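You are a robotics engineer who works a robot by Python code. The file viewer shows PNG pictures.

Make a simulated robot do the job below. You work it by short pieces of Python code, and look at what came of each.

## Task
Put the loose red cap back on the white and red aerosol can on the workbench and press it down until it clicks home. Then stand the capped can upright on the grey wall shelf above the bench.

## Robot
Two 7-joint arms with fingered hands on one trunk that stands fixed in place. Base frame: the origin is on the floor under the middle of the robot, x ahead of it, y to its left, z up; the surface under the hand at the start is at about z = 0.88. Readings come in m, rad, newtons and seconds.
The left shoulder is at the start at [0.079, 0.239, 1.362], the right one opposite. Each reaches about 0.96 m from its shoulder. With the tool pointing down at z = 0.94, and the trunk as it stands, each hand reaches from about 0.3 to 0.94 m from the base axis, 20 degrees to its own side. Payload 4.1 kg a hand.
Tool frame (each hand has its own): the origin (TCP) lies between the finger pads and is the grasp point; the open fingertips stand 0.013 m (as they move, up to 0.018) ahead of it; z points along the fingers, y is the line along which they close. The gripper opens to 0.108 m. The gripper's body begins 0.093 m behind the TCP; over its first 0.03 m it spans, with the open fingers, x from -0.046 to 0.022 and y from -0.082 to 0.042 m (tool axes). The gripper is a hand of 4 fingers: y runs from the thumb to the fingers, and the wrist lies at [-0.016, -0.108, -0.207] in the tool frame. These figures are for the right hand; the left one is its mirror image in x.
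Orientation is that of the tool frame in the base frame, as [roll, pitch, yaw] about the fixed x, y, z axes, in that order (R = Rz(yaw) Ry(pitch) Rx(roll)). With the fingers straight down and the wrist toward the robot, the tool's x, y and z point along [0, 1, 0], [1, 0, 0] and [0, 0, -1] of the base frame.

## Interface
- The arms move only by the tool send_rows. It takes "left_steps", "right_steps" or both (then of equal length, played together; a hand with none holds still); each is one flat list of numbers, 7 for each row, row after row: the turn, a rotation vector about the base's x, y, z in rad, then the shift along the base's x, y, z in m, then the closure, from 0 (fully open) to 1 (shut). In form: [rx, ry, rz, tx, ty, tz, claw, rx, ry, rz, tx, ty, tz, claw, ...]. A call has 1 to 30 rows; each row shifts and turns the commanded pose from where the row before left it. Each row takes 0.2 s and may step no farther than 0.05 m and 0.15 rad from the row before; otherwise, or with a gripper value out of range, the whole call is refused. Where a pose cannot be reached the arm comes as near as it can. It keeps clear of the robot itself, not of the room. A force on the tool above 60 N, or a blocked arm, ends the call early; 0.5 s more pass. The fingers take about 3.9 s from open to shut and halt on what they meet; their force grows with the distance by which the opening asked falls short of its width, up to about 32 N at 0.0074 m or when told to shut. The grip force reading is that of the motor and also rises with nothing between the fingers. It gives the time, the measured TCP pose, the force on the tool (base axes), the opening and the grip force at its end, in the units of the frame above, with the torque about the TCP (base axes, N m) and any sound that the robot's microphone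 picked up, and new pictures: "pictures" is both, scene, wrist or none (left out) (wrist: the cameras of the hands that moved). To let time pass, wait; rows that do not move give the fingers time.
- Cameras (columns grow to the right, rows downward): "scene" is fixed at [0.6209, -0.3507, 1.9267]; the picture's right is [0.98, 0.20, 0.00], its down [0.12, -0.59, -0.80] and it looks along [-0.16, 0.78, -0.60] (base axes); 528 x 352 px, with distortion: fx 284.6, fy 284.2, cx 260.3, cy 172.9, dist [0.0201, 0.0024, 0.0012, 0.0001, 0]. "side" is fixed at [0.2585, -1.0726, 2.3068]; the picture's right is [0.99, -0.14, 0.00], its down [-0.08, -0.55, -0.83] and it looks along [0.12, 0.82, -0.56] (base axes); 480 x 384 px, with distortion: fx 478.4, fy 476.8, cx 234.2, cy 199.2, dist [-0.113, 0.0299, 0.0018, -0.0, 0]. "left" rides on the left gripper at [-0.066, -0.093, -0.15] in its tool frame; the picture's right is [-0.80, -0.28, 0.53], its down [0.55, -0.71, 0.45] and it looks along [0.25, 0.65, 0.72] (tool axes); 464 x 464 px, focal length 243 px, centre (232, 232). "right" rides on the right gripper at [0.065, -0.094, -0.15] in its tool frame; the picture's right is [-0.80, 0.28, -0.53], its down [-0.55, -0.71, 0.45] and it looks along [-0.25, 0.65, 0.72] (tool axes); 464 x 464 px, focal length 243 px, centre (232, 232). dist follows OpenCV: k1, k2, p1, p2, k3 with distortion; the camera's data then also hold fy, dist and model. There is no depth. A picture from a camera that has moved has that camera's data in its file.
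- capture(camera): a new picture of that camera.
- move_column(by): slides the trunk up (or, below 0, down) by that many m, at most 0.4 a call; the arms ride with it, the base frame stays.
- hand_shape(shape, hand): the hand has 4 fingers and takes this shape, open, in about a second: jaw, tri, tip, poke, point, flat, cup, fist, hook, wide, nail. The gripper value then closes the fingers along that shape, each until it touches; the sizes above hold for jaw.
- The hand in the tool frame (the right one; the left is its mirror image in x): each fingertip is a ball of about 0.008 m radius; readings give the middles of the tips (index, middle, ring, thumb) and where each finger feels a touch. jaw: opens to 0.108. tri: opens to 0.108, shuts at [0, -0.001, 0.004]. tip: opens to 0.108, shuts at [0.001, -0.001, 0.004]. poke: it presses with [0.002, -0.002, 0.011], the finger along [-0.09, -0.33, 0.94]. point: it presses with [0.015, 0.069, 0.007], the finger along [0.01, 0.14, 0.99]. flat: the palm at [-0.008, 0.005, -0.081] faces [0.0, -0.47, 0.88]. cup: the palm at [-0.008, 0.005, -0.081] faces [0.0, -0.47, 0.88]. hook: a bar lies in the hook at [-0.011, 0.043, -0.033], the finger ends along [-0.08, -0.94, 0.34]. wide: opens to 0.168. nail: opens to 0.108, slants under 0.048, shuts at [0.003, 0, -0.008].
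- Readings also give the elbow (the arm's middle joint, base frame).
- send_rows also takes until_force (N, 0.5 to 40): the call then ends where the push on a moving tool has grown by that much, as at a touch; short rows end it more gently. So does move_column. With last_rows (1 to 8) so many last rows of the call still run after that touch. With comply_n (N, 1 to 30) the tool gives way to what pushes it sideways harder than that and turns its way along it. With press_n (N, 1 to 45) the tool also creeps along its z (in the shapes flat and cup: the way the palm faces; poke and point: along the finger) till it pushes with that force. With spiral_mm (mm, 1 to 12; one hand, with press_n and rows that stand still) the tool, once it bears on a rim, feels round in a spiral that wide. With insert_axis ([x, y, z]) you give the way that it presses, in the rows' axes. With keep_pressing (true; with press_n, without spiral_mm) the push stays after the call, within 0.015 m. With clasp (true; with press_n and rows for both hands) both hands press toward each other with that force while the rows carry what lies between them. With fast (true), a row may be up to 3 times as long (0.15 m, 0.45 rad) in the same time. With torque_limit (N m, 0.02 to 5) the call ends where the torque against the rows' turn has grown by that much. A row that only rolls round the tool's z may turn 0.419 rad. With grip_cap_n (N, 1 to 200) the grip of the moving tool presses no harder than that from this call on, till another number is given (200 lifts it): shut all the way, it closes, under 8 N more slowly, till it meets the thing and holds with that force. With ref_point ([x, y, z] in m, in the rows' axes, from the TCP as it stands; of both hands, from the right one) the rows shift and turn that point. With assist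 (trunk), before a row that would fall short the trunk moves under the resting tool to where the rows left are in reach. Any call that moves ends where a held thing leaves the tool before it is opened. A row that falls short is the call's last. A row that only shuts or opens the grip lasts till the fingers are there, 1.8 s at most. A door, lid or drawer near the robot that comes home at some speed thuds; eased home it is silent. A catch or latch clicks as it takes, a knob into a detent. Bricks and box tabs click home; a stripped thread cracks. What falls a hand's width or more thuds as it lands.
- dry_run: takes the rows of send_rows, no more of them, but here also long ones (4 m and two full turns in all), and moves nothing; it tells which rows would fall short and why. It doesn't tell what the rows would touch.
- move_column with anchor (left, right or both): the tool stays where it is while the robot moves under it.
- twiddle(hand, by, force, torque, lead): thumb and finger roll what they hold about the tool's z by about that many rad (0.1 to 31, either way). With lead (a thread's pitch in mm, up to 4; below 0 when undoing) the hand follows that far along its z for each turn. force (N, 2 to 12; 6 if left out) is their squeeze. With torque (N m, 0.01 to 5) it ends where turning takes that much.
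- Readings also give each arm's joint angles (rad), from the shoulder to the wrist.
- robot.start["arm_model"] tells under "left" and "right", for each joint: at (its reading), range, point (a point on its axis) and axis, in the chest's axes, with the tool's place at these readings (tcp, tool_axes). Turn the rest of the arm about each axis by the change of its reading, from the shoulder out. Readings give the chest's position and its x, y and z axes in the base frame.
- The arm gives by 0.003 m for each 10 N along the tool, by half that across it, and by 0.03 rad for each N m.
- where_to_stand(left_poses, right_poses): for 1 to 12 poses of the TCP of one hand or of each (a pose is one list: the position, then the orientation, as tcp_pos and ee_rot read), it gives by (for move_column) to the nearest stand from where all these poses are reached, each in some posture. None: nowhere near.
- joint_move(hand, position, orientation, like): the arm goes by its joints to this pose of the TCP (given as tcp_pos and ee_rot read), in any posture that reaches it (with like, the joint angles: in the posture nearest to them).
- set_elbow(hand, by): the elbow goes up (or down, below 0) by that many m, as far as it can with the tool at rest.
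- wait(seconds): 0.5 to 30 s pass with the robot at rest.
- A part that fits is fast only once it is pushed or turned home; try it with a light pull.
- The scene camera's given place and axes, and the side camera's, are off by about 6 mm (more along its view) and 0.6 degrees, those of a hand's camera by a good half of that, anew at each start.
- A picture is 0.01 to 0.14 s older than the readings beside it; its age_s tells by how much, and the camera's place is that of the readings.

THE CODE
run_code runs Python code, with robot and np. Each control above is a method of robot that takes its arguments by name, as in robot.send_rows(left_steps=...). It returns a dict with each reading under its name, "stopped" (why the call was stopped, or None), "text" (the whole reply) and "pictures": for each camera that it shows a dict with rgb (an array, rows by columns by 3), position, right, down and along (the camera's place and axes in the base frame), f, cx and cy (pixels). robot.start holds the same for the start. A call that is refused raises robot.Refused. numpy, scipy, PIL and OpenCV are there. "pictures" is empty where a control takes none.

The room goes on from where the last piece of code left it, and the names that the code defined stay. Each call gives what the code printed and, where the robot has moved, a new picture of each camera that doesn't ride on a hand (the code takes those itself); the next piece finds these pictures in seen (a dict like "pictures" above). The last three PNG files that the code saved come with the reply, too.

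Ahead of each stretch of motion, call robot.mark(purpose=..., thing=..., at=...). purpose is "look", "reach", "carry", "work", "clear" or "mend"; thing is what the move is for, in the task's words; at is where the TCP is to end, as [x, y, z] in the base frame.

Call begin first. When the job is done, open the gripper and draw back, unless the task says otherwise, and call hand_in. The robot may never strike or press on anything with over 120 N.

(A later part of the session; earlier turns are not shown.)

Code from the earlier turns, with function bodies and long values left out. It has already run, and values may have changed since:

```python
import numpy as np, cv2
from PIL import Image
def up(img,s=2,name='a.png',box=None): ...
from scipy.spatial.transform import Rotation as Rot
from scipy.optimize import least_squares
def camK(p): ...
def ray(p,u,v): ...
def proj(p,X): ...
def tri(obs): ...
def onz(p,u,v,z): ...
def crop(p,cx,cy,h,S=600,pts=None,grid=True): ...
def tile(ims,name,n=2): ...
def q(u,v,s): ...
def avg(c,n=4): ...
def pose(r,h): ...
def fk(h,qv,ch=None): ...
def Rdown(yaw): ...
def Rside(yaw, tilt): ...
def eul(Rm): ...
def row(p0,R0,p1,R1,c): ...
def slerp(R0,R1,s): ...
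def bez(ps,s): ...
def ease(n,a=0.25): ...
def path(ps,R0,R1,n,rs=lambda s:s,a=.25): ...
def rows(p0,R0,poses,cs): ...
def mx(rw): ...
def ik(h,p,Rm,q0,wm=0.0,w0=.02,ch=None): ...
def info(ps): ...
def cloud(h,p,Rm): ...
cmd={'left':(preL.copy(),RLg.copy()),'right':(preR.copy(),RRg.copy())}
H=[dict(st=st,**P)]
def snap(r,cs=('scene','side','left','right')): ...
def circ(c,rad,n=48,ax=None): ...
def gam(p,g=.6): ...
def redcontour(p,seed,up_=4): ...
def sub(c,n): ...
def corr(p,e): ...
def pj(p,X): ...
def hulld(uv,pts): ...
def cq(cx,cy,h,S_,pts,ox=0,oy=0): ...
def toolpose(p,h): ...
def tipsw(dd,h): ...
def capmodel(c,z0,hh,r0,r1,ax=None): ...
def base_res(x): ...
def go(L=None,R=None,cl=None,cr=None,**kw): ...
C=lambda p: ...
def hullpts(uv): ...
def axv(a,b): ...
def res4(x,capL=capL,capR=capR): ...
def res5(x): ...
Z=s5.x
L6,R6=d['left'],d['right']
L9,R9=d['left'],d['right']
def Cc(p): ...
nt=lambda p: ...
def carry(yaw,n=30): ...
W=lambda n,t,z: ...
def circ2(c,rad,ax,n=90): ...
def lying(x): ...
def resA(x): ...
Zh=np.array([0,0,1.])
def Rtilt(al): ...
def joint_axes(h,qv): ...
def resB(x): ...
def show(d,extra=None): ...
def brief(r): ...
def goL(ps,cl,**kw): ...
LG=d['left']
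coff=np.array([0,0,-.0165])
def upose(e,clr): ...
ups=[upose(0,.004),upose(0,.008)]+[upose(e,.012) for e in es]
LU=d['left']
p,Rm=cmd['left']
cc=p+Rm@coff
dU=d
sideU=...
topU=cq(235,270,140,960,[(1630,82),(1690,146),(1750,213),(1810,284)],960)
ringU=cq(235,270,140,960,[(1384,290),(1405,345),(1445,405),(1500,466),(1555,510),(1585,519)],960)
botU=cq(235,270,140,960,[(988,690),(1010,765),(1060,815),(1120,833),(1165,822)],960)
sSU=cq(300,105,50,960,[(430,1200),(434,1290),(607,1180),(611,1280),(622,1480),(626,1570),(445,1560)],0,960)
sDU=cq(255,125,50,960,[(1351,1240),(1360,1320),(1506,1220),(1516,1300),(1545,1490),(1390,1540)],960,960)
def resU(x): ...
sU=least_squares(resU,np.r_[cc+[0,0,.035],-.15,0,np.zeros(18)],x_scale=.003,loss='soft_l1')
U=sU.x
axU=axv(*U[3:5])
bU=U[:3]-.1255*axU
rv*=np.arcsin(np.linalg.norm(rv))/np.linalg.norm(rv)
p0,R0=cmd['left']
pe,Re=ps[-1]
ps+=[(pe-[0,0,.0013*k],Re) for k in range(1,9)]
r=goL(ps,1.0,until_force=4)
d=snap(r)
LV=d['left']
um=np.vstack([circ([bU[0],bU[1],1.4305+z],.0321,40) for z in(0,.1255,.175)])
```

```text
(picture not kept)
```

```python
cmd['left']=(np.array([pe[0],pe[1],1.5145]),Re);p0=cmd['left'][0]
zb_=Re[:,2].copy();zb_[2]=0;zb_/=np.linalg.norm(zb_)
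end=p0-.15*zb_+[0,-.03,.035]
ps=[cmd['left']]+path([p0,p0-.06*zb_+[0,0,.02],p0-.11*zb_+[0,0,.03],end],Re,Re,11,a=.35)
cl=[.15]+list(np.linspace(.12,0,11))
t=robot.dry_run(left_steps=rows(*cmd['left'],ps,cl))['text'];print(t)
if t.startswith('every'):
    robot.mark(purpose="clear",thing="capped aerosol can on the wall shelf",at=[float(x) for x in end])
    r=goL(ps[:1],cl[:1])
    if r['left_grip_width']>.083 and 'left_touch' not in r:
        r=goL(ps[1:],cl[1:])
    d=snap(r);LW=d['left']
    tile([crop(gam(LW,.8),232,232,232,960),crop(gam(LW,.8),*pj(C(LW),[bU[0],bU[1],1.52])[0],90,960),crop(d['scene'],305,110,80,960),crop(d['side'],255,125,80,960)],'a.png')
```

```text
every row is in reach
left fingertips at the last pose, as now bent (base frame): [[0.486, 0.643, 1.56], [0.483, 0.644, 1.541], [0.477, 0.649, 1.525], [0.477, 0.584, 1.547]]
time: 68.8
left_tcp_pos: [0.6269, 0.6308, 1.5151]
left_ee_rot: [3.09, 1.428, 3.002]
left_wrist_force: [0.0, 0.0, -0.8]
left_mean force: [-0.05, 0.05, -0.1]
left_moment: [-0.01, 0.01, -0.01]
left_grip_width: 0.0911
left_grasp_force: 0.0
left_fingertips: [[-0.0093, 0.0528, 0.0039], [0.0099, 0.0526, 0.0041], [0.0266, 0.0552, -0.0005], [0.0063, -0.0531, 0.0024]]
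left_joint angles: [0.337, 1.325, 0.232, 1.962, 0.389, -1.227, 2.356]
left_elbow: [0.1697, 0.6045, 1.2951]
time: 72.0
left_tcp_pos: [0.4785, 0.615, 1.5506]
left_ee_rot: [3.09, 1.428, 3.002]
left_wrist_force: [0.8, 0.4, 0.3]
left_moment: [-0.01, -0.01, -0.01]
left_grip_width: 0.1056
left_grasp_force: 0.0
left_fingertips: [[-0.008, 0.059, 0.0045], [0.0096, 0.0624, 0.0037], [0.0279, 0.0615, 0.0004], [0.0074, -0.0611, 0.0025]]
left_joint angles: [0.073, 1.276, 0.778, 2.283, 0.614, -1.503, 2.204]
left_elbow: [0.1068, 0.6129, 1.276]
at 72 s; pictures: scene, side, a.png
```

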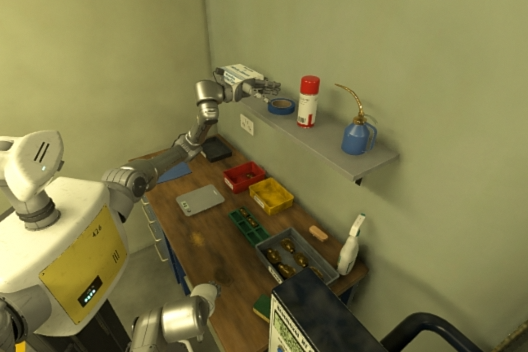

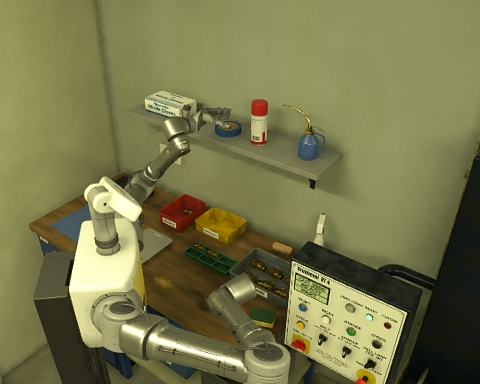

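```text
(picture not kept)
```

```python
def unwrap(p,g,ax,rr_=.0321):
    pc=C(p);v=pc['position']-g;v-=ax*(v@ax);v/=np.linalg.norm(v);u=np.cross(ax,v)
    a=np.radians(np.linspace(-60,60,500));h=np.linspace(.012,-.008,400)
    A_,H_=np.meshgrid(a,h);Xs=g+rr_*(np.cos(A_)[...,None]*v+np.sin(A_)[...,None]*u)+H_[...,None]*ax
    uv=pj(pc,Xs.reshape(-1,3)).reshape(400,500,2).astype(np.float32)
    return cv2.remap(gam(p,.7).astype(np.float32),uv[...,0],uv[...,1],cv2.INTER_CUBIC).clip(0,255)
ims=[unwrap(L6,Z[:3],axv(*Z[3:5])),unwrap(L9,Z[:3]+[0,0,.0015],axv(*Z[3:5])),unwrap(LV,np.array([bU[0],bU[1],1.555]),Zh)]
Image.fromarray(np.hstack(ims).astype(np.uint8)).save('a.png')
up(np.hstack([np.clip(128+2*(d['scene']['rgb']-H[0]['scene']['rgb']),0,255),np.clip(128+2*(d['side']['rgb']-H[0]['side']['rgb']),0,255)[32:]]),2,'c.png')
tile([crop(H[0]['scene'],355,120,42,600),crop(d['scene'],355,120,42,600),crop(H[0]['side'],340,320,64,600),crop(d['side'],340,320,64,600)],'b.png')
```

```text
at 72 s; pictures: a.png, b.png
```

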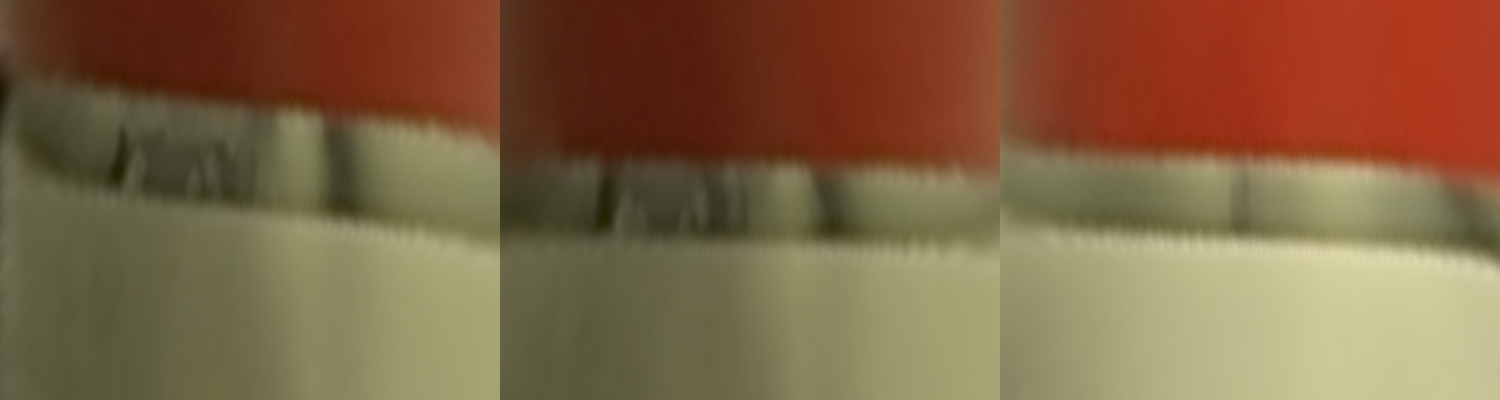

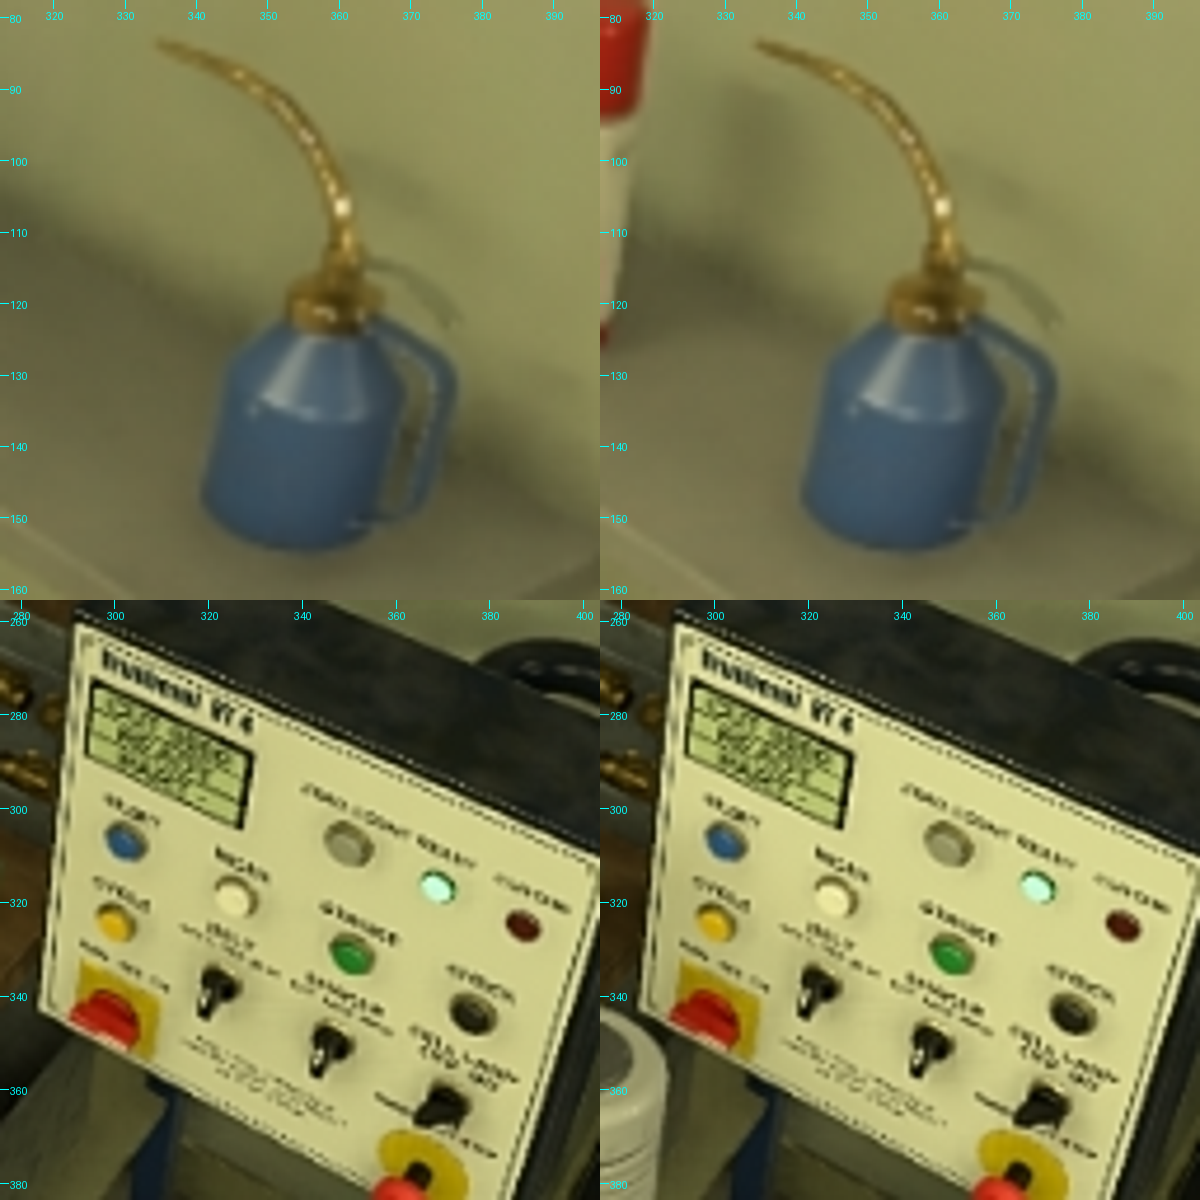

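View /workdir/runs/start0/c.png

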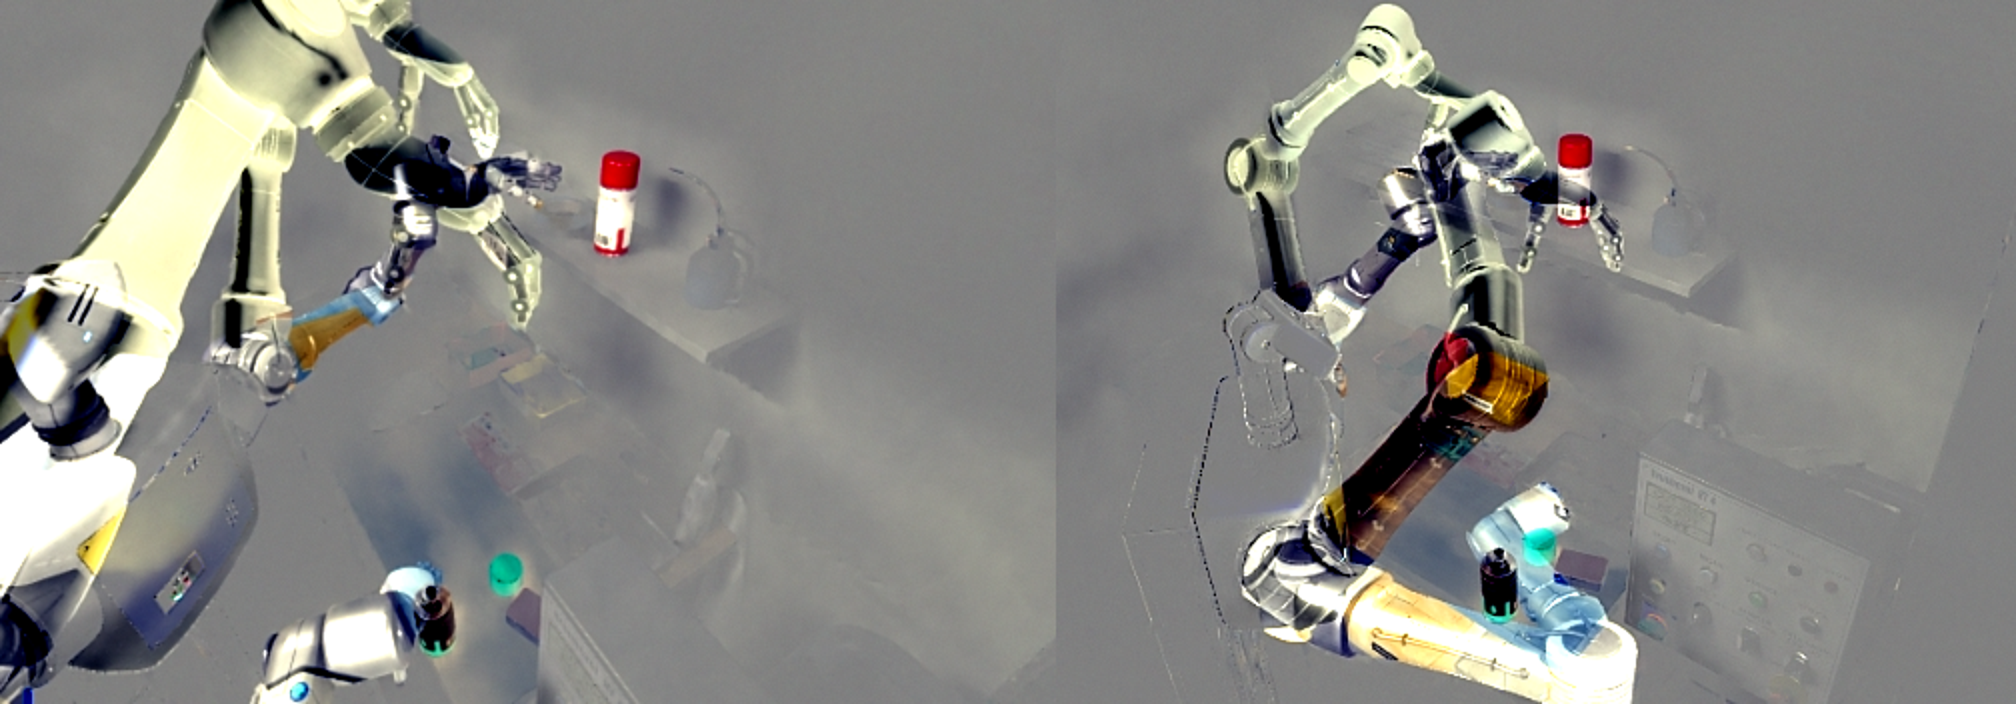

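Request:
hand_in()

```text
Handed in.
```

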